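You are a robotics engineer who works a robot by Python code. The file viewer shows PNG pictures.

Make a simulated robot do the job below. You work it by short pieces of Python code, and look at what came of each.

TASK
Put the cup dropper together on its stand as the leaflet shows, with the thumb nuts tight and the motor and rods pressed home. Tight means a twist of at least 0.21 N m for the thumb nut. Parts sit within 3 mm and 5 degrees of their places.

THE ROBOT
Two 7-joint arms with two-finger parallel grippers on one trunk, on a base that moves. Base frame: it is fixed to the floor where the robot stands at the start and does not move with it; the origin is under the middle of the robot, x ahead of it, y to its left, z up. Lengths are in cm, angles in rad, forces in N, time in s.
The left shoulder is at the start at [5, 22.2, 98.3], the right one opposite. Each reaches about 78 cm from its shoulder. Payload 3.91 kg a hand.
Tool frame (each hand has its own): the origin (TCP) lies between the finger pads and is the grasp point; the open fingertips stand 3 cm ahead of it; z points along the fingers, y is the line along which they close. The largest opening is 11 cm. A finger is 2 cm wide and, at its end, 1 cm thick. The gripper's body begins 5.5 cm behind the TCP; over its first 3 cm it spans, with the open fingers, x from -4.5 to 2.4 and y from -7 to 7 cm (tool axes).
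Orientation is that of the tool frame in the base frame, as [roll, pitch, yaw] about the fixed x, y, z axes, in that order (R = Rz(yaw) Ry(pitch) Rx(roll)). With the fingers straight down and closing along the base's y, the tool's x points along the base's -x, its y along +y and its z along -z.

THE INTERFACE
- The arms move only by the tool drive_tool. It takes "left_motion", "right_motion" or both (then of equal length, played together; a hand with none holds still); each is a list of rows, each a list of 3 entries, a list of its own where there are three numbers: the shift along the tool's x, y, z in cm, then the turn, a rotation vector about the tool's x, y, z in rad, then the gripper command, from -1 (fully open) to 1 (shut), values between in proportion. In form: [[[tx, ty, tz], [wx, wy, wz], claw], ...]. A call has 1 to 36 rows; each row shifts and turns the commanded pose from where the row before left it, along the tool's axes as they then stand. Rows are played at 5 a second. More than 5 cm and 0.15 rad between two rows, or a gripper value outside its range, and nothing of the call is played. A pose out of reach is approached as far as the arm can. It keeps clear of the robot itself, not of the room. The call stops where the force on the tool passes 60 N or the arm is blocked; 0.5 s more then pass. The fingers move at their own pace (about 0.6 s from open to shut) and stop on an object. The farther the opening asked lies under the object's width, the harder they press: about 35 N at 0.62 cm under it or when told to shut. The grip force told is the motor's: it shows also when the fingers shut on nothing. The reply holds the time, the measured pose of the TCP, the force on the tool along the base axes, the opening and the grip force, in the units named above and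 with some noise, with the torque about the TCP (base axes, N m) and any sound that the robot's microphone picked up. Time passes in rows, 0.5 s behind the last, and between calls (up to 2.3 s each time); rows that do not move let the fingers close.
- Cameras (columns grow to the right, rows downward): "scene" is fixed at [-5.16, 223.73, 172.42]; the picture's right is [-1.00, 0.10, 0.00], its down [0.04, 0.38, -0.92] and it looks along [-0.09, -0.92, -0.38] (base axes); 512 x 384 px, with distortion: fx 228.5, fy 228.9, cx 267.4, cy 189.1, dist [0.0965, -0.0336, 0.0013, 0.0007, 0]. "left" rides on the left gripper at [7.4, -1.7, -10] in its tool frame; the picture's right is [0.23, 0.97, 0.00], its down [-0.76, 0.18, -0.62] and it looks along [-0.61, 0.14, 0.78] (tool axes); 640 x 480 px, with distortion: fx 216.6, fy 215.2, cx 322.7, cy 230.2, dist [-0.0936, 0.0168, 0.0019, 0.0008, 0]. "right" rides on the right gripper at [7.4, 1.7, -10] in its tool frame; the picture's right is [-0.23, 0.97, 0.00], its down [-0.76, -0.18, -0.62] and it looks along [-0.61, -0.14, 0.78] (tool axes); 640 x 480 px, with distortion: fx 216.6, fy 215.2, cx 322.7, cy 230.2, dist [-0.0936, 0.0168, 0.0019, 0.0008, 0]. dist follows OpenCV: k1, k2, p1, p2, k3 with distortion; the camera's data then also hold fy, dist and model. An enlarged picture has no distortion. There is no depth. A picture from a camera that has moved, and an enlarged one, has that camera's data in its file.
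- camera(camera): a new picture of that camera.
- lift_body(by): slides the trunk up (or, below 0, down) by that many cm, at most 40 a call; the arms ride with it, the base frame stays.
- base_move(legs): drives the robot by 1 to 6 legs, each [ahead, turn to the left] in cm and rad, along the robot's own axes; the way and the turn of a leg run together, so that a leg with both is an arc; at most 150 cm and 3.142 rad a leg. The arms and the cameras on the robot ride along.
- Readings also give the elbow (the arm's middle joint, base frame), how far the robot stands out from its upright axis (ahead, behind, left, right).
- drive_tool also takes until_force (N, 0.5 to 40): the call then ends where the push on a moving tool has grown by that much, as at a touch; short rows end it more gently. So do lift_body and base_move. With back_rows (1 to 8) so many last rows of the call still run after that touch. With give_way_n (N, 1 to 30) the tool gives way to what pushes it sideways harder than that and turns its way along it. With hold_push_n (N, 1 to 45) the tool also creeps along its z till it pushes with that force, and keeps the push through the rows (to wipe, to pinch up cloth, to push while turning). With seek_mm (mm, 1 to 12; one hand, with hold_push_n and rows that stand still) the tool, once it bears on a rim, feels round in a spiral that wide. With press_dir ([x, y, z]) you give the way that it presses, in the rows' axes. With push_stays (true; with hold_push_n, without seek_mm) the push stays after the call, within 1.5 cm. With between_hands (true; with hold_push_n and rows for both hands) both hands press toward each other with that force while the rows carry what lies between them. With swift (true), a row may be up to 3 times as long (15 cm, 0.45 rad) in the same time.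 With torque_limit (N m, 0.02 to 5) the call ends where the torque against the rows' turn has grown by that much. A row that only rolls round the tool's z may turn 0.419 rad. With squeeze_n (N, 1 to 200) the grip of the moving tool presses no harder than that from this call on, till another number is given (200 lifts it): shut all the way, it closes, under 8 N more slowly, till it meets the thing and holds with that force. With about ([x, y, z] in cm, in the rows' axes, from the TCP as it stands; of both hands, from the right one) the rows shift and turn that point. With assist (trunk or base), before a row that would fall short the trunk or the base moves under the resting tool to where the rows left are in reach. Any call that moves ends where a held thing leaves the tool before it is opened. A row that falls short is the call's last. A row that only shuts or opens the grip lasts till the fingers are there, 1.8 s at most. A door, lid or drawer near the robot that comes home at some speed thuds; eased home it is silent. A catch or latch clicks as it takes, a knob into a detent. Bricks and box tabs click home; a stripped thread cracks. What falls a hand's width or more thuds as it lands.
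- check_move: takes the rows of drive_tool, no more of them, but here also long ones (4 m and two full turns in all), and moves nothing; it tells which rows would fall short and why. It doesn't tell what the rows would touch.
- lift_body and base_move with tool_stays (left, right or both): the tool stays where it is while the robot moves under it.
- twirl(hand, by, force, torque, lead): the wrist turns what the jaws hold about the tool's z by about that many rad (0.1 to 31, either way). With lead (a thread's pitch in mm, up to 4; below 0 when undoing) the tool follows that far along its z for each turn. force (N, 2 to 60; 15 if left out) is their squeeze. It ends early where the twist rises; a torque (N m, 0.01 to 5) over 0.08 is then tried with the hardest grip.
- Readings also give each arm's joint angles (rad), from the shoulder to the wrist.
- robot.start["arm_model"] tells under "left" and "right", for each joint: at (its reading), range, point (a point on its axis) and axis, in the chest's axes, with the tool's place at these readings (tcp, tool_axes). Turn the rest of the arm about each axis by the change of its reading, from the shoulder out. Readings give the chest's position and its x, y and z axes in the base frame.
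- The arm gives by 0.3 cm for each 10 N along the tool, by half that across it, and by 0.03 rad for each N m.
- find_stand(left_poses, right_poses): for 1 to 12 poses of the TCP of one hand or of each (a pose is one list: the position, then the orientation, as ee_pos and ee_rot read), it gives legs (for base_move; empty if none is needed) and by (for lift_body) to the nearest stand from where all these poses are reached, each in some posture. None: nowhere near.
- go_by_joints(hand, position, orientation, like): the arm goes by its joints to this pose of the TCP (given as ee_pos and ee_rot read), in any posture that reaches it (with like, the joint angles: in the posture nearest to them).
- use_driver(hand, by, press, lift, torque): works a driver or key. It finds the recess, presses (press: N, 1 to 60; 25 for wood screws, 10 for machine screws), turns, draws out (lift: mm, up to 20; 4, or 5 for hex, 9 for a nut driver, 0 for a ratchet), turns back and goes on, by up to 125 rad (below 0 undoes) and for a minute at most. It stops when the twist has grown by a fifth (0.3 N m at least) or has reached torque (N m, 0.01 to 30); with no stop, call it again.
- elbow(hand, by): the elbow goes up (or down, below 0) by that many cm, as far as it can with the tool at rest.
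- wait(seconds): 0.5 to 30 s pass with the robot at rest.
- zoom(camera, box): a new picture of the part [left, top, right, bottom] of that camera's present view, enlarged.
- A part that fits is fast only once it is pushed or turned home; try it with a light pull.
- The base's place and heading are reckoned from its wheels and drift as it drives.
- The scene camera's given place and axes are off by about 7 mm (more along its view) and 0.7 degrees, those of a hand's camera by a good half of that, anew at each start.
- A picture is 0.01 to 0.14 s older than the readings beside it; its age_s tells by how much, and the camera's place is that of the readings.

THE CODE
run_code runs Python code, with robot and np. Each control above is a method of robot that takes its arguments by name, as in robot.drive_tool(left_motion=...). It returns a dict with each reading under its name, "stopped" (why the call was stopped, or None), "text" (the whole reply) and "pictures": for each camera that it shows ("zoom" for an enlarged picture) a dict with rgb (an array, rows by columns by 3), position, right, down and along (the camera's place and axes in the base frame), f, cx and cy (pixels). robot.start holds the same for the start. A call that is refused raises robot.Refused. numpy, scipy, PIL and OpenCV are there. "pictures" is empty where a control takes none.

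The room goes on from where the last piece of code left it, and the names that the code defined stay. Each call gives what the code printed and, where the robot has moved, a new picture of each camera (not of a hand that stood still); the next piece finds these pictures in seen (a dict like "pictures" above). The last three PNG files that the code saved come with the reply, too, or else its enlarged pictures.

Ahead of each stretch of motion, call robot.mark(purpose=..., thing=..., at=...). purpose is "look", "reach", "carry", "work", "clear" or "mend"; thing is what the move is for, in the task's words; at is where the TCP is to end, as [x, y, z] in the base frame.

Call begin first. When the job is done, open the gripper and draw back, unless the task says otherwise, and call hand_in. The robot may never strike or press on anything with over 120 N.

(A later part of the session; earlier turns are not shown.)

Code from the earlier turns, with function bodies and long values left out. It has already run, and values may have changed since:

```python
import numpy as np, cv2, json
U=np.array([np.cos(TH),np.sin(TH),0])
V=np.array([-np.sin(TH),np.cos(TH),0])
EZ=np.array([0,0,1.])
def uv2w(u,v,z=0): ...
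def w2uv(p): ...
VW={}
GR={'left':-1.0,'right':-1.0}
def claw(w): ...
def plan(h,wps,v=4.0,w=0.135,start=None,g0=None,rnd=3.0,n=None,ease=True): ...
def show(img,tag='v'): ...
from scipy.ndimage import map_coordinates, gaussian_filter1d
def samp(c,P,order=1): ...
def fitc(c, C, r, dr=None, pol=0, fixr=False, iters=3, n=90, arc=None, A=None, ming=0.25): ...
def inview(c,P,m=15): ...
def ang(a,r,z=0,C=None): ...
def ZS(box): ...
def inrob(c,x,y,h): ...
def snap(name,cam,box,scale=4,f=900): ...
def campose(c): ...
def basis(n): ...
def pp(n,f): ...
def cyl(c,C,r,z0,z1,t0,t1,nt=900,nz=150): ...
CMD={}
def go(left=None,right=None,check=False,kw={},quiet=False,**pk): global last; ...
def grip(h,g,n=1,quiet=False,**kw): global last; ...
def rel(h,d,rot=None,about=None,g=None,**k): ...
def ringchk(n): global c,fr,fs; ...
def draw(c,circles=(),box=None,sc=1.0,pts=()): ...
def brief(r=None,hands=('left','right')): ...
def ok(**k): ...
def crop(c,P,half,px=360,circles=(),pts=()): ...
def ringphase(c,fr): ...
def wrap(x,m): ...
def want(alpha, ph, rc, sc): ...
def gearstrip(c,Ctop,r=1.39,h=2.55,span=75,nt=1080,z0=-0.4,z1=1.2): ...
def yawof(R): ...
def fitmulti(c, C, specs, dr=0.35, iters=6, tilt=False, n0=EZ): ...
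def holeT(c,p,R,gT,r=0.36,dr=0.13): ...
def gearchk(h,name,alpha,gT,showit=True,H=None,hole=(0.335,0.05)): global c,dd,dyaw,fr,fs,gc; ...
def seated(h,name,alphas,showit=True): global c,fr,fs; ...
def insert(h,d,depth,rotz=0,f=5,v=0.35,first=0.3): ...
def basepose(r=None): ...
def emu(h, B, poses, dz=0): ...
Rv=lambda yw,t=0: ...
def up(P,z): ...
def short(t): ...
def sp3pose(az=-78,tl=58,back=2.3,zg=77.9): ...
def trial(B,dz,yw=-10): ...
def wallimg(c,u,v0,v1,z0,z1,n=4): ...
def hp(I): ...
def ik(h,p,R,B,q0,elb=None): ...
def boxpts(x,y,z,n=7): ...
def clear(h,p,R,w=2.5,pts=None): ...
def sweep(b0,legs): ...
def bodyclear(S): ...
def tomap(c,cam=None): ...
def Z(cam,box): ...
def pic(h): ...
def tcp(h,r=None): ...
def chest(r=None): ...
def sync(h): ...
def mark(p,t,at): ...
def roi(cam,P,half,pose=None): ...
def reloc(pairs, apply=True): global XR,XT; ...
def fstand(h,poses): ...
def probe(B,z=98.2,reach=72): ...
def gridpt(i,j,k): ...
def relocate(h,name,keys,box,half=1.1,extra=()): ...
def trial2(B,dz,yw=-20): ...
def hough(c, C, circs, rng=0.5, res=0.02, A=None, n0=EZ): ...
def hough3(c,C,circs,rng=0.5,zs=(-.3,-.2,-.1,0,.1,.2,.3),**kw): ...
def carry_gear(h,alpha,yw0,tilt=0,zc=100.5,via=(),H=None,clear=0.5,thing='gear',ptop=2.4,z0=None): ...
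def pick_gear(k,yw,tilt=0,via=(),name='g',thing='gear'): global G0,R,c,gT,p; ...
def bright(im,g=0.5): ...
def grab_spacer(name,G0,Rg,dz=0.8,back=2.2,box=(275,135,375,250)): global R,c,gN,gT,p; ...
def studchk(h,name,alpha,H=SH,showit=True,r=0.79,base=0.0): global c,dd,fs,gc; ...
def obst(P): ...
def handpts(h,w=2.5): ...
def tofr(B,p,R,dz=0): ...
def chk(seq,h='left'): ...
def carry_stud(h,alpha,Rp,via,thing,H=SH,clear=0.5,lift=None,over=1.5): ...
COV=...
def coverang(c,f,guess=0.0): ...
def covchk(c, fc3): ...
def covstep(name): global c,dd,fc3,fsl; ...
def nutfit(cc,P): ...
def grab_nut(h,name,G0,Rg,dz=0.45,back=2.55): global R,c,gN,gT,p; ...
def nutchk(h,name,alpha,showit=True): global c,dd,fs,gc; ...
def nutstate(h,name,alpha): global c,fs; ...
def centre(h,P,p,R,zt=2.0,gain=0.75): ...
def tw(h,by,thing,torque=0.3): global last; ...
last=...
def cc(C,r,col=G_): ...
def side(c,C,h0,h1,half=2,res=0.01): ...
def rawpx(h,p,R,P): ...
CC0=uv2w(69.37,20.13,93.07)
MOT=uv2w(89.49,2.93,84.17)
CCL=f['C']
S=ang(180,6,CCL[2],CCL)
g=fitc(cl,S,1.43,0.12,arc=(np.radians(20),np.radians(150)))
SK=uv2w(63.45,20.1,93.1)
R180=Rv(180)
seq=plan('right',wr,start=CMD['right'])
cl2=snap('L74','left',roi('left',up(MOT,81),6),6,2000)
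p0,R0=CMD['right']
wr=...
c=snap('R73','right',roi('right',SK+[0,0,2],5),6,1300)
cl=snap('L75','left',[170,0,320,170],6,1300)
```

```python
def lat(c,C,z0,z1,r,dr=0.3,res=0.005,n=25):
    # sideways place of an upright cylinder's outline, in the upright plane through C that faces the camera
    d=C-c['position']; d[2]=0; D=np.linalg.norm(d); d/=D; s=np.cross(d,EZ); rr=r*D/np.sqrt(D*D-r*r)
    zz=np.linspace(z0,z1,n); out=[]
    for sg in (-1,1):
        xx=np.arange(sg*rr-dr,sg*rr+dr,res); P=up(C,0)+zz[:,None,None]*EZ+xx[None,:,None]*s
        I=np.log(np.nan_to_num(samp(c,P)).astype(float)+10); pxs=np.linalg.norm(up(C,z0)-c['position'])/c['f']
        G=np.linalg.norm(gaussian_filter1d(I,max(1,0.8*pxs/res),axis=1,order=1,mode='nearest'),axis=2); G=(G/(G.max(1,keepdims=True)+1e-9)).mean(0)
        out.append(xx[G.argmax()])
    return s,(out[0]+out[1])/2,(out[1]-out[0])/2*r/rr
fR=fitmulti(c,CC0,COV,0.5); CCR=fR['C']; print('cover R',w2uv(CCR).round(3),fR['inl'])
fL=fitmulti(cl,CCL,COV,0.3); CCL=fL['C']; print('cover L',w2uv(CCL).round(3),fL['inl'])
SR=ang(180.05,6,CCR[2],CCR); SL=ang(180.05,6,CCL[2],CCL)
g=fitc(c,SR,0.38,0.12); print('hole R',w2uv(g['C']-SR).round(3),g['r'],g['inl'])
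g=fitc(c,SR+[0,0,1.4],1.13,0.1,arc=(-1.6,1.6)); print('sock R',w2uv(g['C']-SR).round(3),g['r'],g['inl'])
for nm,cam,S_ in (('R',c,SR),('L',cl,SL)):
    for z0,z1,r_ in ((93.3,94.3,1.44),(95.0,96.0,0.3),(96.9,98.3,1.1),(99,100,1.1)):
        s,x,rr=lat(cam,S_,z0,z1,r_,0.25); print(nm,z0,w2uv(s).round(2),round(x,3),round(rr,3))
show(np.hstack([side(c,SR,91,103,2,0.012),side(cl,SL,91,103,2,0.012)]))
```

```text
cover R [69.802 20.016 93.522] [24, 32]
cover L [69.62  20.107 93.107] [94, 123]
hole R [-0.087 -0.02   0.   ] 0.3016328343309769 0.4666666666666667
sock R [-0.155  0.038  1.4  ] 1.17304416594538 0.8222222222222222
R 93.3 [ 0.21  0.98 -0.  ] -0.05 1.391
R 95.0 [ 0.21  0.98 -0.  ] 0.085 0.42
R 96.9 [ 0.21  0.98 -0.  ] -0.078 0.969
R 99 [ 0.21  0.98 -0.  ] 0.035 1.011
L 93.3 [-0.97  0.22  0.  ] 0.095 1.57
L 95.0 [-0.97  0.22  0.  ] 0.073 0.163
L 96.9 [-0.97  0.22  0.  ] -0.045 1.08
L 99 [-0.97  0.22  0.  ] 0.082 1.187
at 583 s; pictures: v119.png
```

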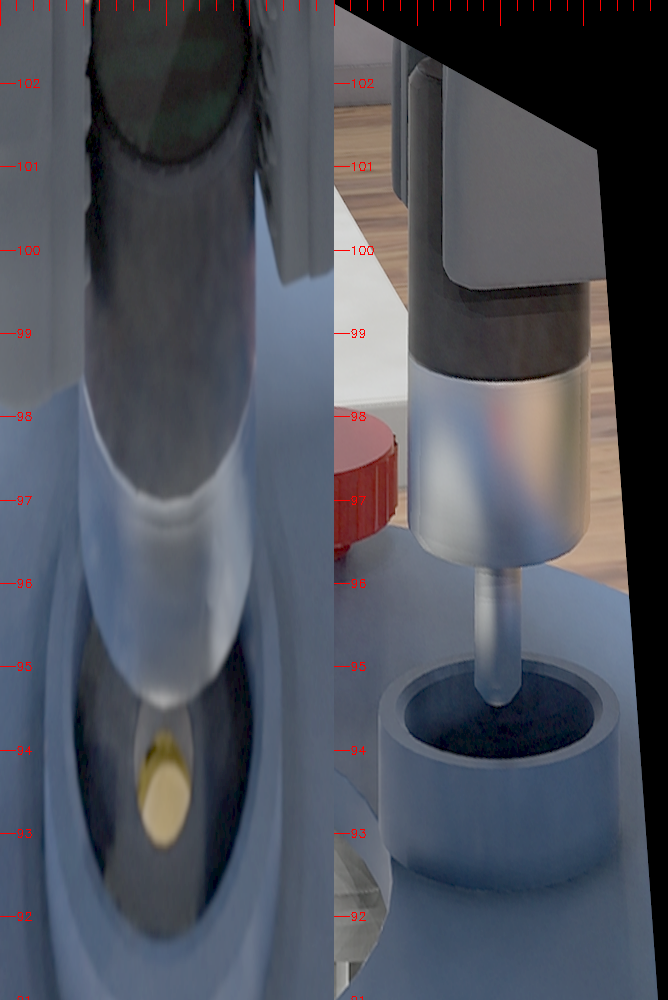

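```python
mark('work','motor',up(SK,99.75))
z_h=tcp('right')[0][2]
rel('right',uv2w(0,-0.03,-3.9),v=0.45,ease=False,kw=dict(until_force=6))
print('went',round(z_h-tcp('right')[0][2],2)); print(last['text'][:600])
cl=snap('L76','left',[170,0,290,70],6,1300)
show(side(cl,SL,91,101,2.5,0.014))
```

```text
right uv [63.55 20.1  99.8 ] rot [ 3.14   0.    -0.255] F [-0.9, -0.8, 0.1] T [-0.02, 0.07, 0.02] w 2.05 g 35.2 elbow [ 66.  -8. 125.] q [ 2.09  0.34 -1.74  2.21 -1.16  1.3   1.76]
t 585.8 chest [ 36.9   22.73 111.63] stopped stopped in row 9 (right hand): the force on the tool changed by as much as was asked; the commanded pose now lies on the row's line, as far along as the tool got ['heard: snap', 'stops so far: 3', "stopped in row 9 (right hand): the force on the tool changed by as much as was asked; the commanded pose now lies on the row's line, as far along as the tool got"]
went 3.47
time: 585.8
left_ee_pos: [84.95, 21.59, 103.53]
left_ee_rot: [-2.39, 0.241, 2.63]
left_wrist_force: [-0.2, 0.0, -0.8]
left_ft_torque: [-0.01, -0.02, -0.03]
left_gripper_width: 4.27
left_grasp_force: 0.0
left_joint angles: [1.286, 1.178, -1.038, 1.909, -0.995, 1.337, -2.775]
left_elbow: [70.98, 55.97, 108.75]
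right_ee_pos: [66.26, 3.87, 99.8]
right_ee_rot: [3.14, 0.0, -0.255]
right_wrist_force: [-0.9, -0.8, 0.1]
right_ft_torque: [-0.02, 0.07, 0.02]
right_gripper_width: 2.05
right_grasp_force: 35.2
right_joint angles: [2.094, 0.342, -1.744, 2.206, -1.155, 1.302, 1.765]
right_elbow: [62.51, -23.9
at 586 s; pictures: scene, right, v120.png
```

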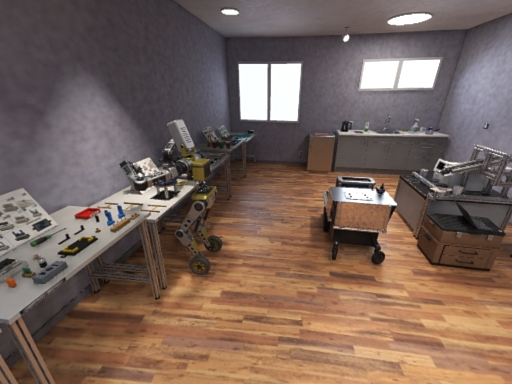

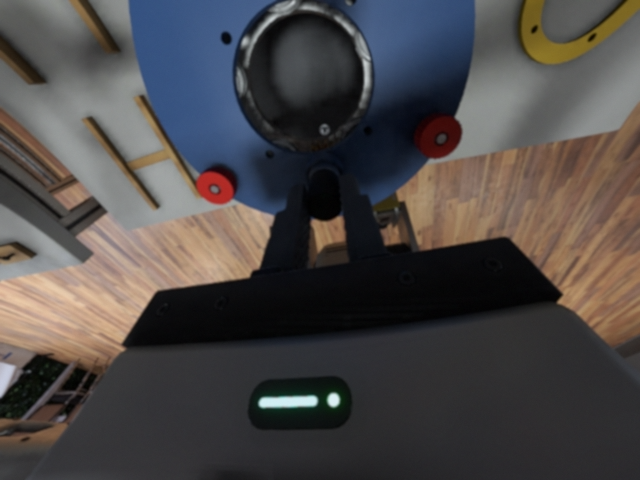

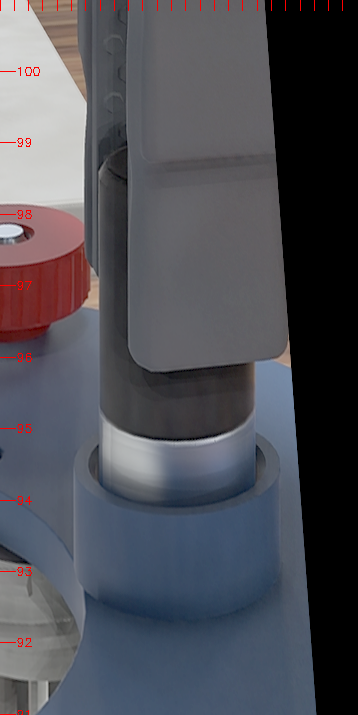

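```python
def press(h,N=20,n=4):
    global last
    z0=tcp(h)[0][2]
    last=robot.drive_tool(**{h+'_motion':[[[0,0,0],[0,0,0],float(GR[h])]]*n},hold_push_n=N); CMD[h]=tcp(h)
    brief(hands=[h]); print('dz',round(tcp(h)[0][2]-z0,2))
press('right',20,4)
cl=snap('L77','left',[170,0,290,70],6,1300); s1=side(cl,SL,91,101,2.5,0.014)
print(last['text'][-700:])
show(s1)
```

```text
right uv [63.55 20.1  99.8 ] rot [ 3.14   0.    -0.255] F [-4.0, -1.9, 18.4] T [-0.02, 0.16, -0.04] w 2.05 g 35.1 elbow [ 67.  -8. 126.] q [ 2.09  0.34 -1.74  2.2  -1.16  1.3   1.76]
t 586.7 chest [ 36.64  22.72 111.49] stopped None ['stops so far: 3']
dz 0.0
elbow: [70.84, 56.17, 108.84]
right_ee_pos: [66.26, 3.87, 99.8]
right_ee_rot: [3.14, 0.0, -0.255]
right_wrist_force: [-4.0, -1.9, 18.4]
right_mean force: [-1.83, -2.27, 16.18]
right_ft_torque: [-0.02, 0.16, -0.04]
right_gripper_width: 2.05
right_grasp_force: 35.1
right_joint angles: [2.093, 0.34, -1.744, 2.203, -1.155, 1.304, 1.763]
right_elbow: [62.79, -23.95, 125.7]
right joints allow a turn about the tool's z of: [2.269, -4.887]
trunk travel left (down, up): [-35.8, 12.5]
robot x, y, heading: [41.07, 12.73, -0.251]
stands out: [44.9, 29.3, 55.9, 36.4]
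chest position: [41.07, 13.11, 111.49]
chest axes: [[0.9672, -0.2539, 0.001], [0.2539, 0.9672, 0.0003], [-0.001, 0.0, 1.0]]
stops so far: 3
at 587 s; pictures: scene, v121.png
```

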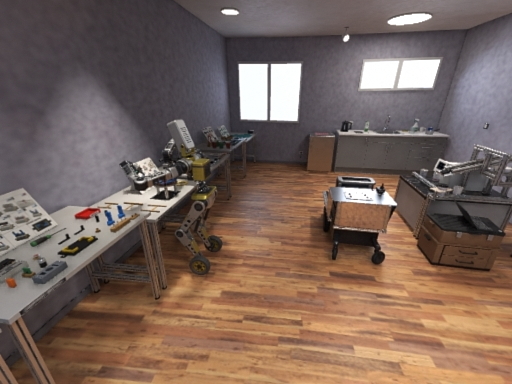

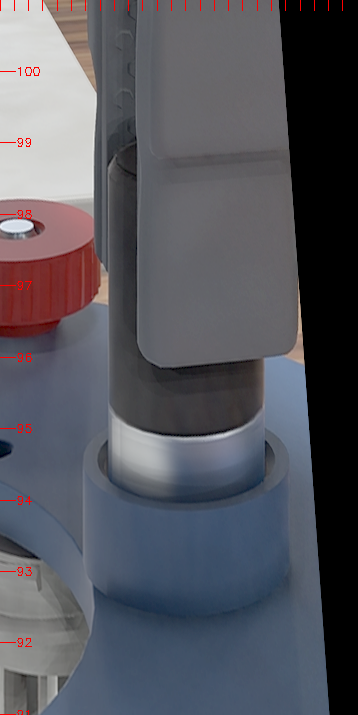

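```python
z0=tcp('right')[0][2]
rel('right',[0,0,0.2],v=0.1,ease=False)
print('dz',round(tcp('right')[0][2]-z0,2))
cl=snap('L78','left',[170,0,290,70],6,1300); s2=side(cl,SL,91,101,2.5,0.014); show(np.hstack([s1,s2]))
```

```text
right uv [63.54 20.09 99.8 ] rot [ 3.141  0.    -0.259] F [-0.7, 1.5, 12.2] T [-0.01, 0.12, 0.02] w 2.05 g 35.2 elbow [ 67.  -8. 126.] q [ 2.09  0.34 -1.74  2.21 -1.16  1.3   1.76]
t 587.5 chest [ 36.68  22.74 111.48] stopped None ['stops so far: 3']
dz 0.0
at 588 s; pictures: scene, v122.png
```

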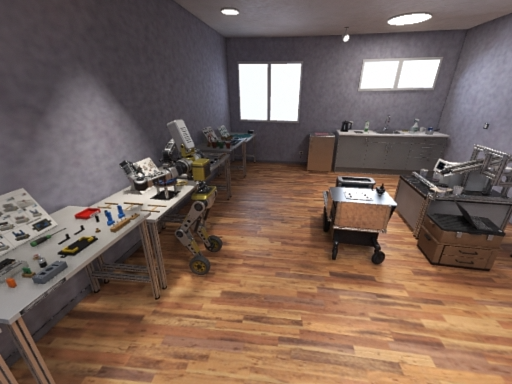

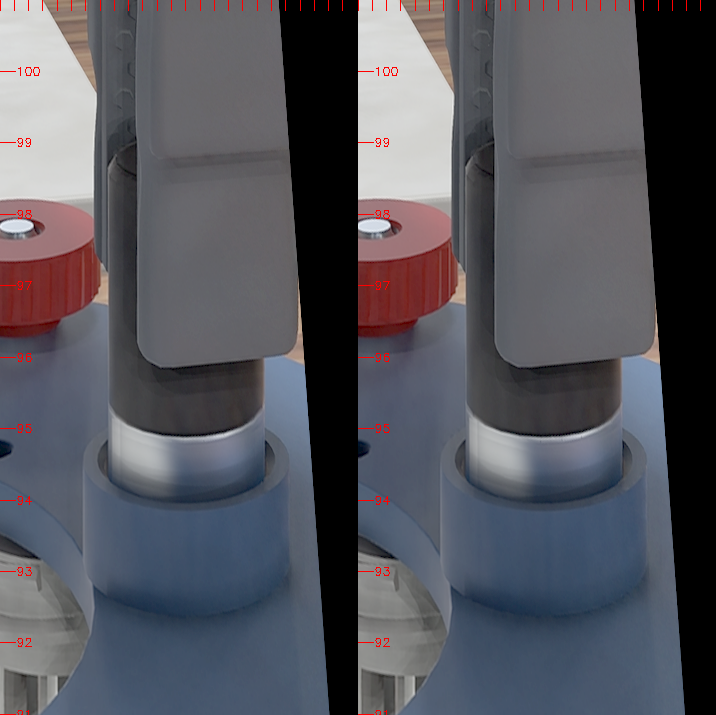

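```python
rel('right',[0,0,0.53],v=0.2,ease=False)
print('dz',round(tcp('right')[0][2]-z0,2))
cl=snap('L78','left',[170,0,290,70],6,1300); s2=side(cl,SL,91,101,2.5,0.014); show(np.hstack([s1,s2]))
```

```text
right uv [63.55 20.09 99.8 ] rot [ 3.141 -0.001 -0.256] F [-1.9, 2.1, -1.5] T [0.03, 0.01, -0.02] w 2.05 g 34.7 elbow [ 67.  -8. 125.] q [ 2.09  0.34 -1.74  2.21 -1.16  1.3   1.76]
t 588.3 chest [ 36.83  22.79 111.55] stopped None ['stops so far: 3']
dz 0.0
at 588 s; pictures: scene, v123.png
```

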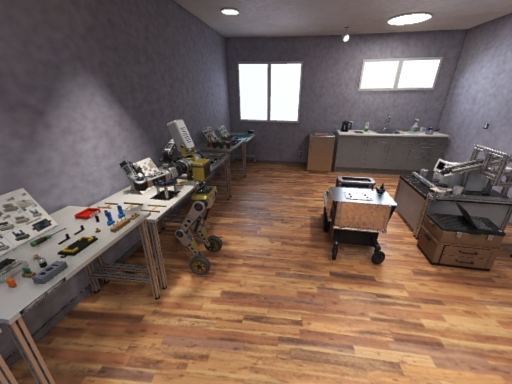

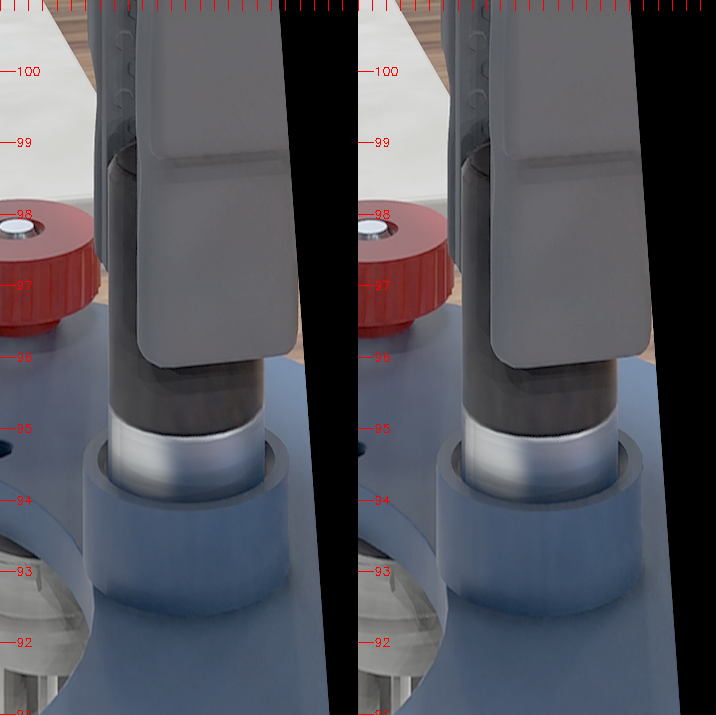

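```python
last=robot.drive_tool(right_motion=[[[0,0,-0.13],[0,0,0],1.0],[[0,0,0],[0,0,0],1.0],[[0,0,0],[0,0,0],1.0]]); brief(hands=['right'])
print('dz',round(tcp('right')[0][2]-z0,2), last.get('right_mean force'))
cl=snap('L78','left',[170,0,290,70],6,1300); s2=side(cl,SL,91,101,2.5,0.014); show(np.hstack([s1,s2]))
```

```text
right uv [63.55 20.09 99.8 ] rot [ 3.141 -0.001 -0.256] F [-2.0, 3.4, -2.8] T [0.04, -0.01, -0.01] w 2.05 g 35.1 elbow [ 67.  -8. 126.] q [ 2.09  0.34 -1.74  2.21 -1.16  1.3   1.76]
t 589.0 chest [ 36.84  22.79 111.57] stopped None ['stops so far: 3']
dz 0.0 [-2.07, 3.09, -3.37]
at 589 s; pictures: scene, v124.png
```

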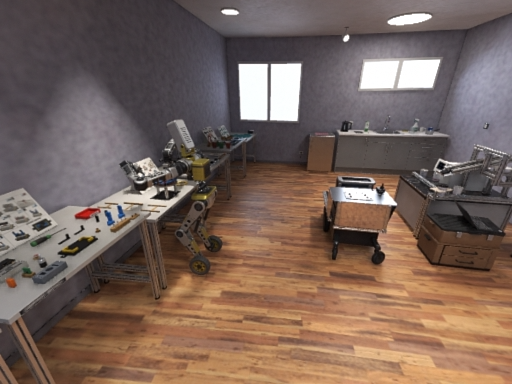

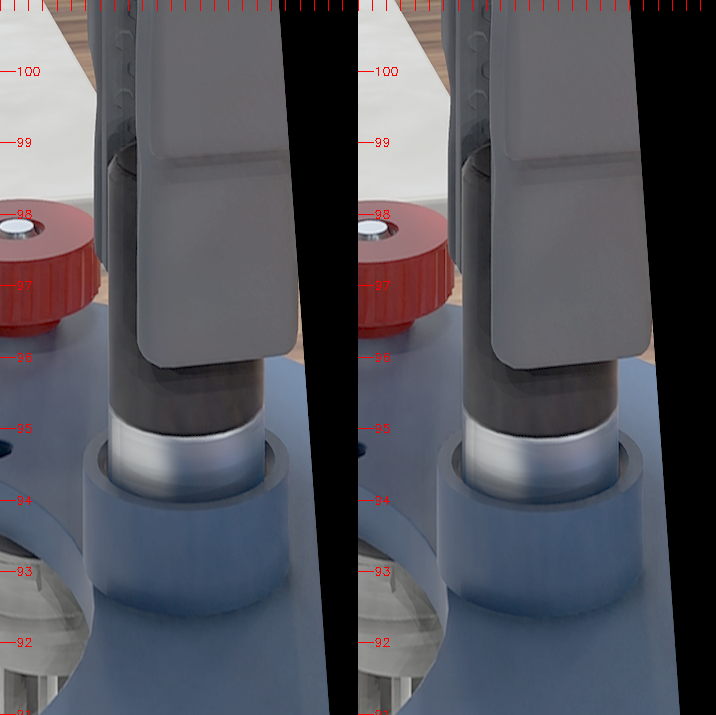

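```python
ROD=[uv2w(89.53,-3.05,90.5),uv2w(89.54,-8.85,90.5),uv2w(89.56,-14.65,90.5),uv2w(89.58,-20.45,90.5)]
print(clear('right',up(ROD[0],88),R180,3.0))
mark('clear','motor',up(SK,103.5))
grip('right',claw(3.2)); CMD['right']=tcp('right')
p0,R0=CMD['right']
wr=[(p0+[0,0,5.5],R0,None),(up(ROD[0],102),R180,claw(3.0)),(up(ROD[0],94.0),R180,None)]
if ok(right=wr+[(up(ROD[0],88),R180,None)]):
    mark('reach','rod',up(ROD[0],88)); go(right=wr)
c=snap('R74','right',roi('right',ROD[0]-[0,0,4],5),6,1300)
cl=snap('L79','left',[170,0,290,70],6,1300)
show(np.hstack([bright(crop(c,ROD[0]-[0,0,3],5,714)),side(cl,SL,91,101,2.5,0.014)[:714]]))
```

```text
{'wall': (23.2, 'cam'), 'table': (9.0, 'finger'), 'board': (5.5, 'cam'), 'prop': (5.5, 'cam')}
right uv [63.55 20.1  99.81] rot [ 3.141 -0.001 -0.256] F [0.3, 0.4, 0.1] T [-0.03, -0.01, -0.01] w 3.17 g 0.0 elbow [ 67.  -8. 126.] q [ 2.09  0.34 -1.74  2.21 -1.16  1.3   1.76]
t 590.0 chest [ 36.85  22.77 111.58] stopped None ['stops so far: 3']
right uv [89.51 -3.11 93.94] rot [ 3.14   0.005 -0.261] F [-0.2, -0.8, 0.6] T [0.03, -0.01, 0.01] w 3.02 g 0.2 elbow [ 65. -18. 116.] q [ 1.79  0.73 -1.88  1.38 -1.38  1.45  0.62]
t 593.2 chest [ 36.83  22.66 111.82] stopped None ['stops so far: 3']
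at 593 s; pictures: scene, right, v125.png
```

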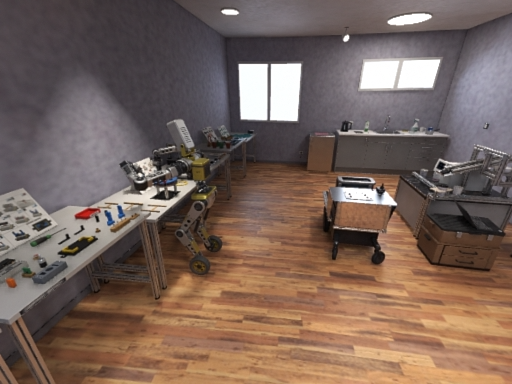

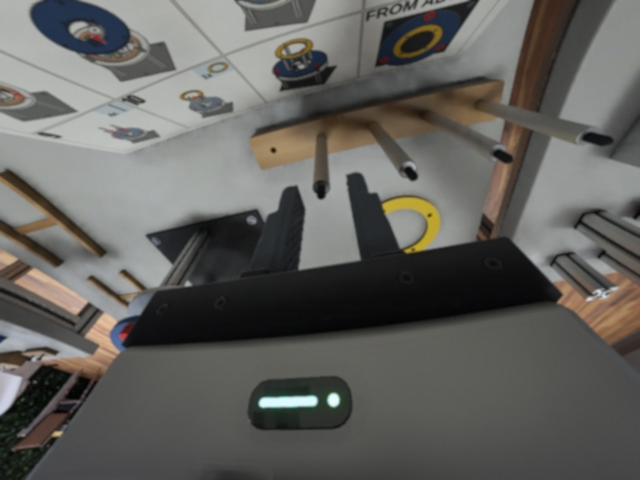

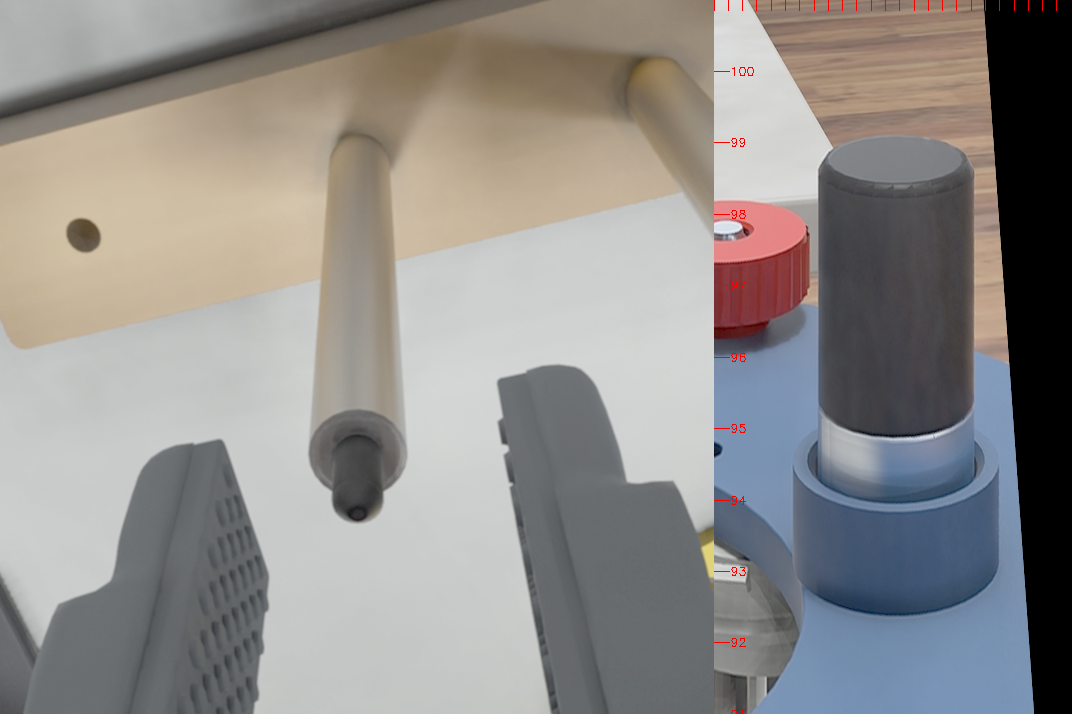

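```python
p,R=campose(VW['R74']); print('tcp',w2uv(p).round(3),(R[:,2]@np.c_[U,V,EZ]).round(4))
f1=fitc(c,ROD[0],0.6,0.2); print(w2uv(f1['C']).round(3),round(f1['r'],3),f1['inl'])
f2=fitc(c,up(ROD[0],78.55),0.6,0.25,arc=(-1.1,1.3),fixr=True); print(w2uv(f2['C']).round(3),f2['inl'])
f3=fitc(c,up(MOT,78.55),0.35,0.25,pol=1); print('hole',w2uv(f3['C']).round(3),f3['r'],f3['inl'])
show(bright(crop(c,ROD[0],1.5,500,circles=[cc(f1['C'],f1['r'])])))
```

```text
tcp [89.505 -3.27  94.119] [-0.005 -0.003 -1.   ]
[89.597 -3.08  90.5  ] 0.593 0.8
[89.595 -3.082 78.55 ] 0.7222222222222222
hole [89.584  2.704 78.55 ] 0.3462955699804387 1.0
at 593 s; pictures: v126.png
```

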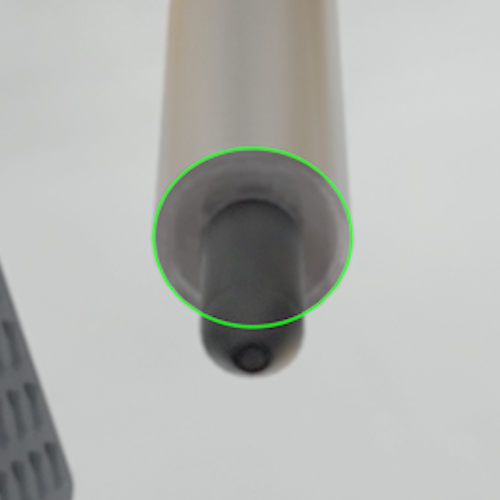

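```python
d=f1['C']-p; 
rel('right',np.r_[d[:2]*0.75,88.1-p[2]],v=2.2)
grip('right',1)
c=snap('R75','right',roi('right',ROD[0]-[0,0,5],5),6,1300)
p,R=campose(VW['R75']); print('tcp',w2uv(p).round(3),(R[:,2]@np.c_[U,V,EZ]).round(4))
f2=fitc(c,up(ROD[0],78.55),0.6,0.25,arc=(-1.1,1.3),fixr=True); print(w2uv(f2['C']).round(3),f2['inl'],'tool',((f2['C']-p)@R).round(3))
show(bright(crop(c,ROD[0]-[0,0,5],5,700,circles=[cc(f2['C'],0.6)])))
```

```text
right uv [89.63 -2.93 87.99] rot [ 3.14   0.005 -0.261] F [-0.7, 0.3, 0.0] T [0.0, -0.01, 0.01] w 3.02 g 0.0 elbow [ 65. -18. 114.] q [ 1.68  0.72 -1.91  1.37 -1.43  1.33  0.62]
t 594.6 chest [ 36.82  22.67 111.82] stopped None ['stops so far: 3']
right uv [89.63 -2.92 87.98] rot [ 3.14   0.005 -0.261] F [-0.1, 0.0, -0.2] T [0.0, -0.02, -0.04] w 1.09 g 34.5 elbow [ 65. -18. 114.] q [ 1.68  0.72 -1.91  1.37 -1.43  1.33  0.62]
t 595.1 chest [ 36.83  22.67 111.82] stopped None ['stops so far: 3']
tcp [89.356 -3.091 88.216] [-0.004 -0.003 -1.   ]
[89.401 -3.1   78.55 ] 0.9 tool [ 0.086 -0.021  9.666]
at 595 s; pictures: scene, right, v127.png
```

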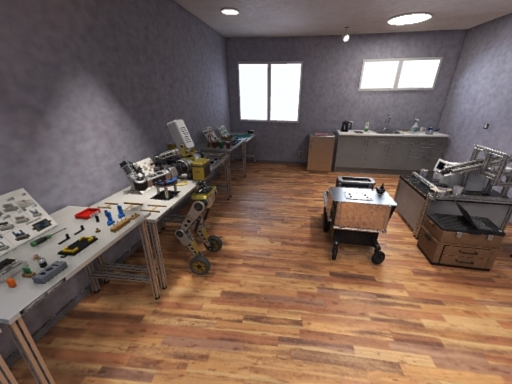

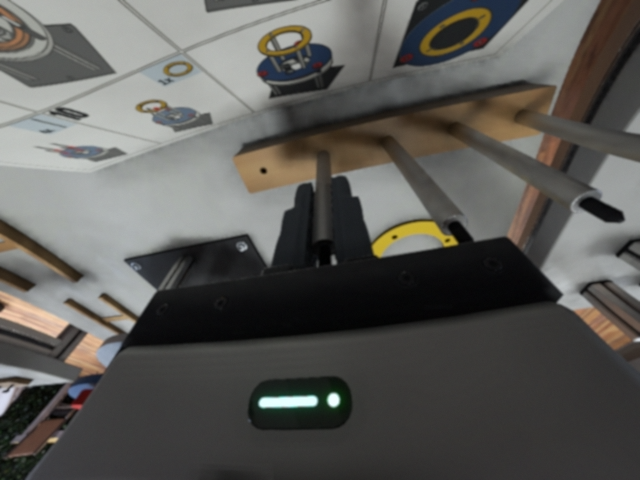

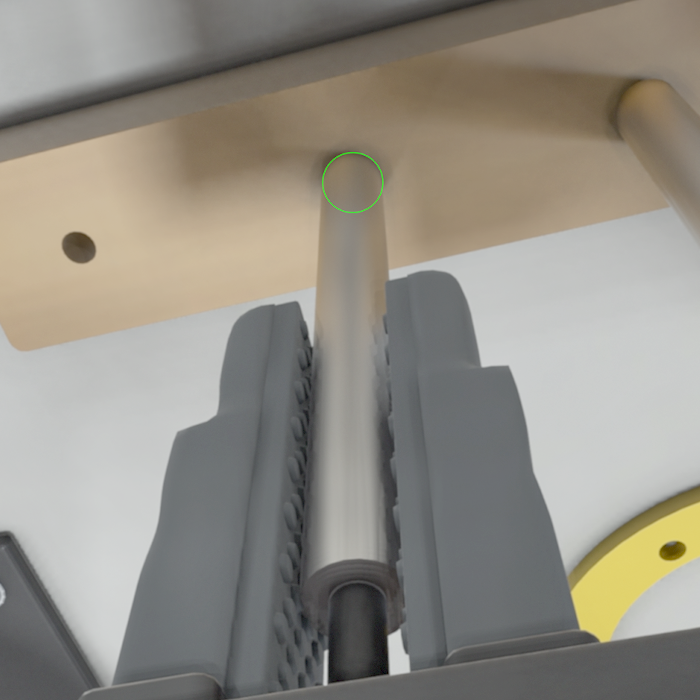

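```python
CCM=uv2w(69.52,20.09,93.1)
HOLE={a_:ang(a_+0.05,5.286,93.1,CCM) for a_ in (45,135,225,315)}
H=HOLE[225]
mark('carry','rod',up(H,102.6))
p0,R0=CMD['right']
def carry_rod(H,zh,via=None):
    p0,R0=CMD['right']; d=up(H,0)-up(p0,0); d/=np.linalg.norm(d)
    wr=[(p0+[0,0,11],R0,None)]+(via or [(up(H,zh+1.8)-d*12,R180,None)])+[(up(H,zh+1.5),R180,None),(up(H,zh),R180,None)]
    return wr
wr=carry_rod(H,105.5)
for q,Q,_ in plan('right',wr,start=CMD['right'],v=3.5): print(w2uv(q).round(1),'r',round(np.linalg.norm((q-CCM)[:2]),1),'tip',round(q[2]-12.1,1))
if ok(right=wr,v=3.5): go(right=wr,v=3.5)
c=snap('R76','right',roi('right',H+[0,0,2],5),6,1300)
cl=snap('L80','left',[170,0,320,170],6,1300)
show(np.hstack([side(c,H,91,101,1.5,0.012),side(cl,H,91,101,1.5,0.012)]))
```

```text
[89.6 -2.9 89.8] r 30.5 tip 77.7
[89.6 -2.9 93.1] r 30.5 tip 81.0
[89.6 -2.9 96.4] r 30.5 tip 84.3
[88.8 -2.2 99. ] r 29.5 tip 86.9
[ 86.7  -0.6 100.6] r 26.9 tip 88.5
[ 84.4   1.3 102. ] r 23.9 tip 89.9
[ 82.    3.2 103.3] r 21.0 tip 91.2
[ 79.6   5.1 104.7] r 18.1 tip 92.6
[ 77.3   7.  106. ] r 15.2 tip 93.9
[ 74.9   9.  107. ] r 12.3 tip 94.9
[ 72.3  11.  107.2] r 9.5 tip 95.1
[ 69.8  13.1 107.1] r 7.0 tip 95.0
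[ 66.9  15.5 107. ] r 5.3 tip 94.9
[ 65.8  16.3 106.4] r 5.3 tip 94.3
[ 65.8  16.3 105.5] r 5.3 tip 93.4
right uv [ 65.73  16.52 105.53] rot [ 3.14   0.005 -0.261] F [0.8, 0.7, 0.3] T [-0.01, -0.01, 0.01] w 1.09 g 35.0 elbow [ 64. -13. 126.] q [ 2.17  0.51 -1.67  2.15 -1.02  1.46  1.58]
t 598.5 chest [ 36.83  22.71 111.6 ] stopped None ['stops so far: 3']
at 599 s; pictures: scene, right, v128.png
```

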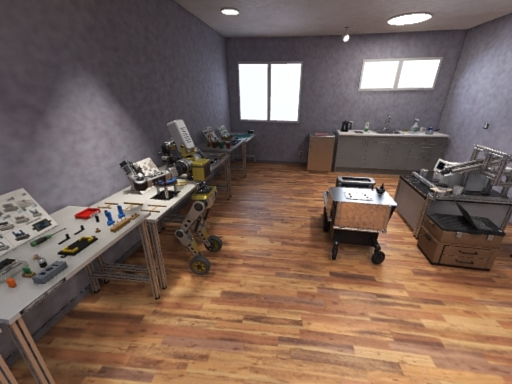

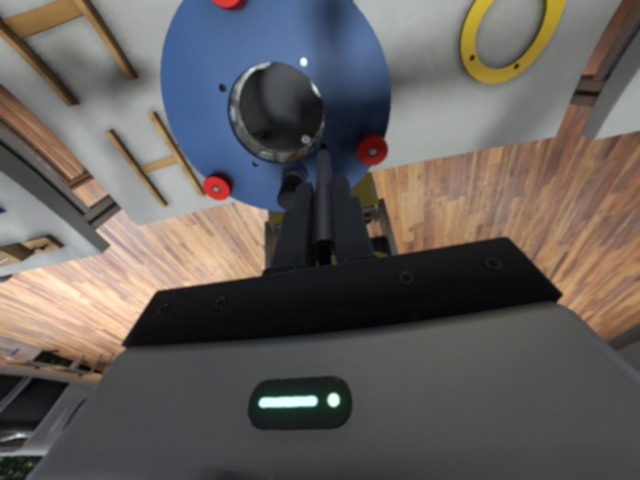

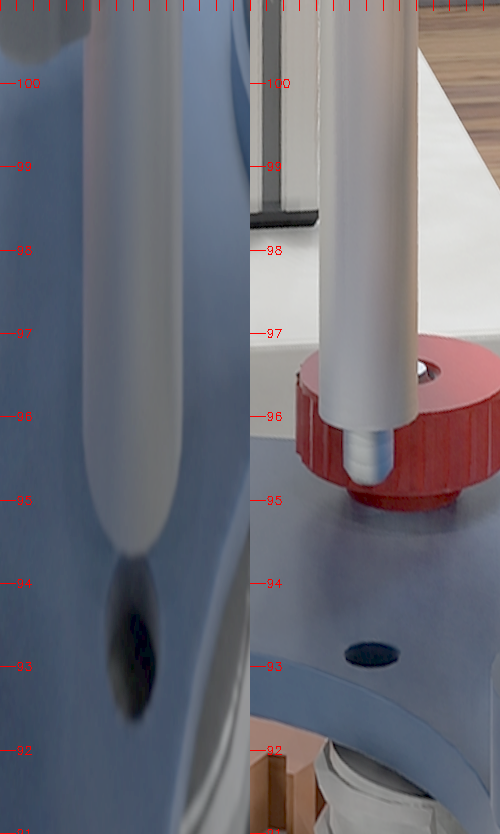

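```python
def lat2(c,C,z0,z1,r,dr=0.35,res=0.005,n=25):
    d=C-c['position']; d[2]=0; D=np.linalg.norm(d); d/=D; s=np.cross(d,EZ); rr=r*D/np.sqrt(D*D-r*r)
    zz=np.linspace(z0,z1,n); xx=np.arange(-dr,dr,res); sc=0; e=[]
    for sg in (-1,1):
        P=up(C,0)+zz[:,None,None]*EZ+(xx+sg*rr)[None,:,None]*s
        I=np.log(np.nan_to_num(samp(c,P)).astype(float)+10); pxs=np.linalg.norm(up(C,z0)-c['position'])/c['f']
        G=np.linalg.norm(gaussian_filter1d(I,max(1,1.0*pxs/res),axis=1,order=1,mode='nearest'),axis=2); G=(G/(G.max(1,keepdims=True)+1e-9)).mean(0); e.append(G)
    k=gaussian_filter1d(e[0]+e[1],3).argmax(); m=np.abs(xx-xx[k])<0.05
    x=[xx[m][g[m].argmax()] for g in e]
    return s,(x[0]+x[1])/2,r+(x[1]-x[0])/2
def coverfit(c,skip=(),z=93.1):
    # cover centre at a fixed height from the open holes, the studs' nuts aside, and its inner edge
    g=fitc(c,up(CCM,z),4.59,0.4,fixr=True,n=180); C0=g['C']; ds=[]
    for a_ in (45,135,225,315):
        P=ang(a_+0.05,5.286,z,C0)
        if a_ in skip or not inview(c,P): continue
        f=fitc(c,P,0.335,0.12,fixr=True)
        if f and f['inl']>0.7: ds.append(f['C']-P)
    return C0,g['inl'],[w2uv(x)[:2].round(3).tolist() for x in ds]
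def rodoff(a_,zs,done=(),tag='',pic_=True):
    cr=snap('Rr'+tag,'right',roi('right',CCM,8.5),5,1100); cl=snap('Lr'+tag,'left',[170,0,320,170],6,1300)
    A=[];b=[];ims=[]
    for nm,cam in (('R',cr),('L',cl)):
        C0,inl,ds=coverfit(cam,skip=tuple(done)+(a_,)); Hh=ang(a_+0.05,5.286,93.1,C0)
        if nm=='L':
            f=fitc(cam,Hh,0.335,0.12,fixr=True); print('  L hole',w2uv(f['C']-Hh).round(3),round(f['inl'],2))
            if f['inl']>0.6: Hh=f['C']
        s,x,r_=lat2(cam,Hh,zs+0.3,zs+2.3,0.6); s2,x2,r2=lat2(cam,Hh,zs+3.5,zs+5.3,0.6)
        print(nm,'cover',w2uv(C0).round(2),round(inl,2),ds,'s',w2uv(s)[:2].round(2),'x %.3f r %.3f | upper %.3f r %.3f'%(x,r_,x2,r2))
        A.append(s[:2]); b.append(x); ims.append(side(cam,Hh,91.5,99,1.5,0.012))
    d=np.r_[np.linalg.solve(np.array(A),b),0]; print('rod off',w2uv(d).round(3))
    if pic_: show(np.hstack(ims))
    return d
d=rodoff(225,96.05,tag='1a',pic_=False)
rel('right',-0.75*d+[0,0,-1.8],v=0.9)
d=rodoff(225,94.25,tag='1b')
```

```text
R cover [69.44 20.18 93.1 ] 0.76 [[-0.019, -0.01], [0.009, -0.004], [-0.007, 0.027]] s [0.21 0.98] x 0.020 r 0.605 | upper 0.023 r 0.603
  L hole [-0.018 -0.021  0.   ] 1.0
L cover [69.57 20.01 93.1 ] 0.72 [[-0.008, -0.003], [-0.029, 0.0], [-0.002, -0.028]] s [-0.99  0.13] x -0.040 r 0.595 | upper -0.045 r 0.605
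rod off [0.042 0.011 0.   ]
right uv [ 65.69  16.37 103.69] rot [ 3.14   0.003 -0.261] F [-0.3, 0.8, 0.1] T [-0.01, 0.0, 0.01] w 1.09 g 34.7 elbow [ 64. -12. 126.] q [ 2.14  0.5  -1.7   2.17 -1.06  1.43  1.6 ]
t 599.7 chest [ 36.84  22.71 111.59] stopped None ['stops so far: 3']
R cover [69.51 20.21 93.1 ] 0.46 [[0.006, -0.008], [-0.023, -0.011], [0.027, -0.03]] s [0.21 0.98] x 0.000 r 0.610 | upper 0.003 r 0.607
  L hole [-0.022 -0.027  0.   ] 1.0
L cover [69.57 20.02 93.1 ] 0.74 [[-0.008, -0.002], [-0.028, 0.002], [-0.001, -0.026]] s [-0.99  0.13] x -0.050 r 0.600 | upper -0.050 r 0.595
rod off [ 0.049 -0.011  0.   ]
at 600 s; pictures: scene, right, v129.png
```

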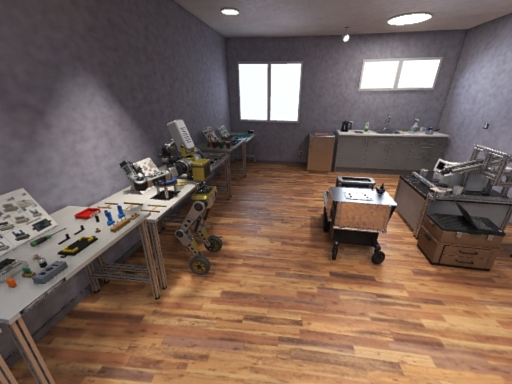

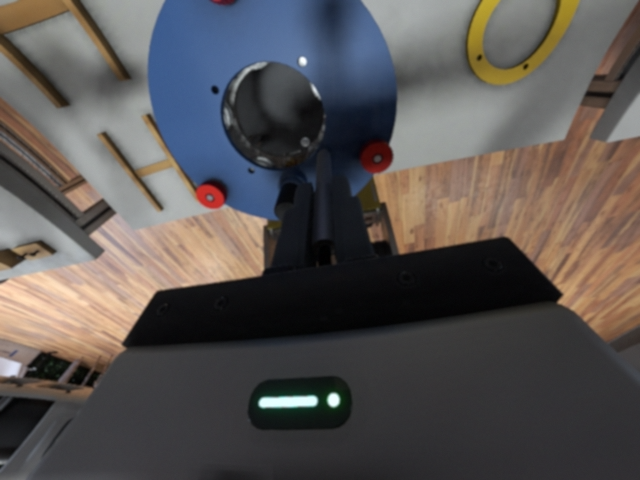

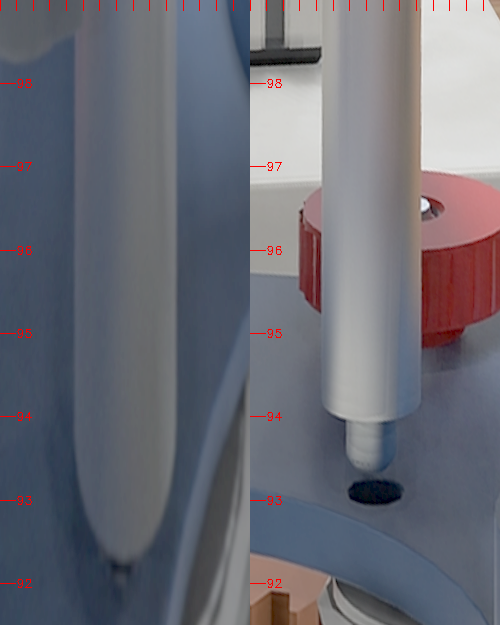

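```python
mark('work','rod',up(H,102.6))
def pushrod(d,depth=1.6,f=10):
    z_h=tcp('right')[0][2]; p0,R0=CMD['right']; q=p0-0.8*d
    go(right=[(q-[0,0,0.25],R0,None),(q-[0,0,depth],R0,None)],v=0.3,rnd=0,ease=False,kw=dict(until_force=f))
    print('went',round(z_h-tcp('right')[0][2],2))
    cl=snap('Lp','left',[170,0,320,170],6,1300); return cl
cl=pushrod(d)
show(side(cl,H,91.5,99,1.5,0.012))
```

```text
right uv [ 65.76  16.47 102.63] rot [ 3.14   0.003 -0.261] F [0.2, -0.7, 1.4] T [0.04, 0.01, 0.02] w 1.09 g 35.5 elbow [ 65. -13. 125.] q [ 2.12  0.5  -1.72  2.19 -1.09  1.41  1.62]
t 601.6 chest [ 36.83  22.71 111.58] stopped stopped in row 6 (right hand): the force on the tool changed by as much as was asked; the commanded pose now lies on the row's line, as far along as the tool got ['heard: snap', 'stops so far: 3', "stopped in row 6 (right hand): the force on the tool changed by as much as was asked; the commanded pose now lies on the row's line, as far along as the tool got"]
went 1.06
at 602 s; pictures: scene, right, v130.png
```

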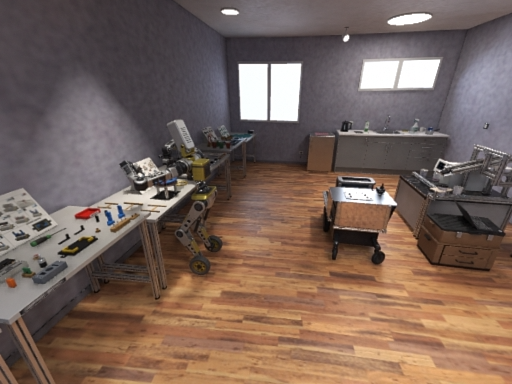

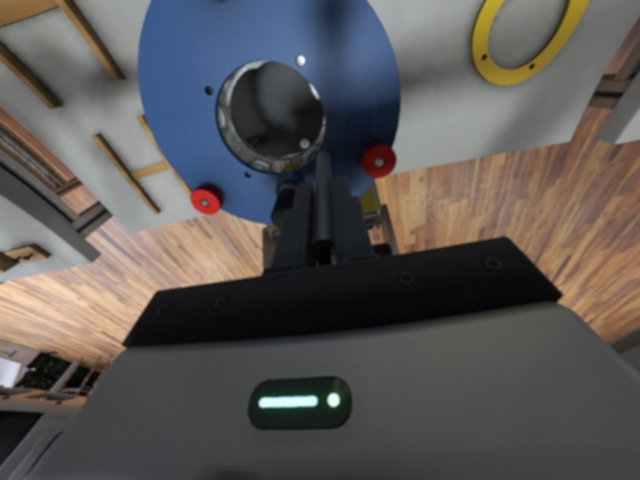

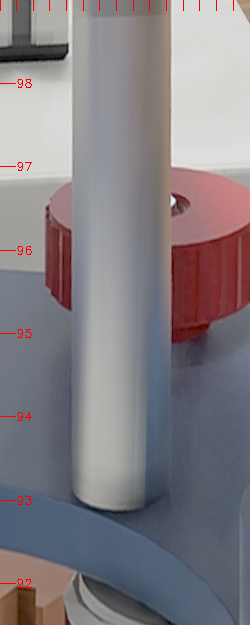

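```python
def pulltest(dz=0.2):
    global last
    z0=tcp('right')[0][2]
    last=robot.drive_tool(right_motion=[[[0,0,-dz],[0,0,0],1.0],[[0,0,0],[0,0,0],1.0],[[0,0,0],[0,0,0],1.0]])
    F=last['right_mean force']; m=tcp('right')[0][2]-z0; print('pull: mean force',F,'moved',round(m,3)); return F[2]<-2 and m<0.08
def next_rod(i,Hh):
    mark('clear','rod',up(Hh,110.5))
    grip('right',claw(2.6),quiet=True); CMD['right']=tcp('right'); p0,R0=CMD['right']
    d=up(ROD[i],0)-up(p0,0); d/=np.linalg.norm(d)
    wr=[(up(p0,112),R0,None),(up(p0,111.5)+d*13,R180,claw(3.0)),(up(ROD[i],101),R180,None),(up(ROD[i],94.0),R180,None)]
    if not ok(right=wr+[(up(ROD[i],88),R180,None)]): return None
    mark('reach','rod',up(ROD[i],88)); go(right=wr)
    c=snap('Rk%d'%i,'right',roi('right',ROD[i]-[0,0,4],5),6,1300); p,R=campose(VW['Rk%d'%i])
    f1=fitc(c,ROD[i],0.6,0.3); f2=fitc(c,up(f1['C'],78.55),0.6,0.2,arc=(-1.1,1.3),fixr=True)
    print('tcp',w2uv(p).round(2),'rod',w2uv(f1['C']).round(2),round(f1['r'],3),round(f1['inl'],2),'foot',w2uv(f2['C']).round(2))
    show(bright(crop(c,ROD[i]-[0,0,2],4,500,circles=[cc(f1['C'],f1['r'])])))
    return f1['C']-p,p
if pulltest(): res=next_rod(1,H)
cl=snap('Lq','left',[100,0,320,170],5,1000); show(np.ascontiguousarray(np.rot90(cl['rgb'],-1)))
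```

```text
pull: mean force [0.25, 2.77, -5.38] moved 0.0
right uv [89.38 -8.94 94.37] rot [ 3.139 -0.004 -0.261] F [0.5, 0.6, -0.6] T [0.01, 0.0, 0.03] w 3.02 g 0.0 elbow [ 62. -21. 115.] q [ 1.77  0.84 -1.83  1.35 -1.42  1.49  0.49]
t 606.7 chest [ 36.84  22.71 111.55] stopped None ['stops so far: 3']
tcp [89.35 -8.82 94.47] rod [89.56 -8.65 90.5 ] 0.595 0.78 foot [89.59 -8.66 78.55]
at 607 s; pictures: scene, right, v131.png, v132.png
```

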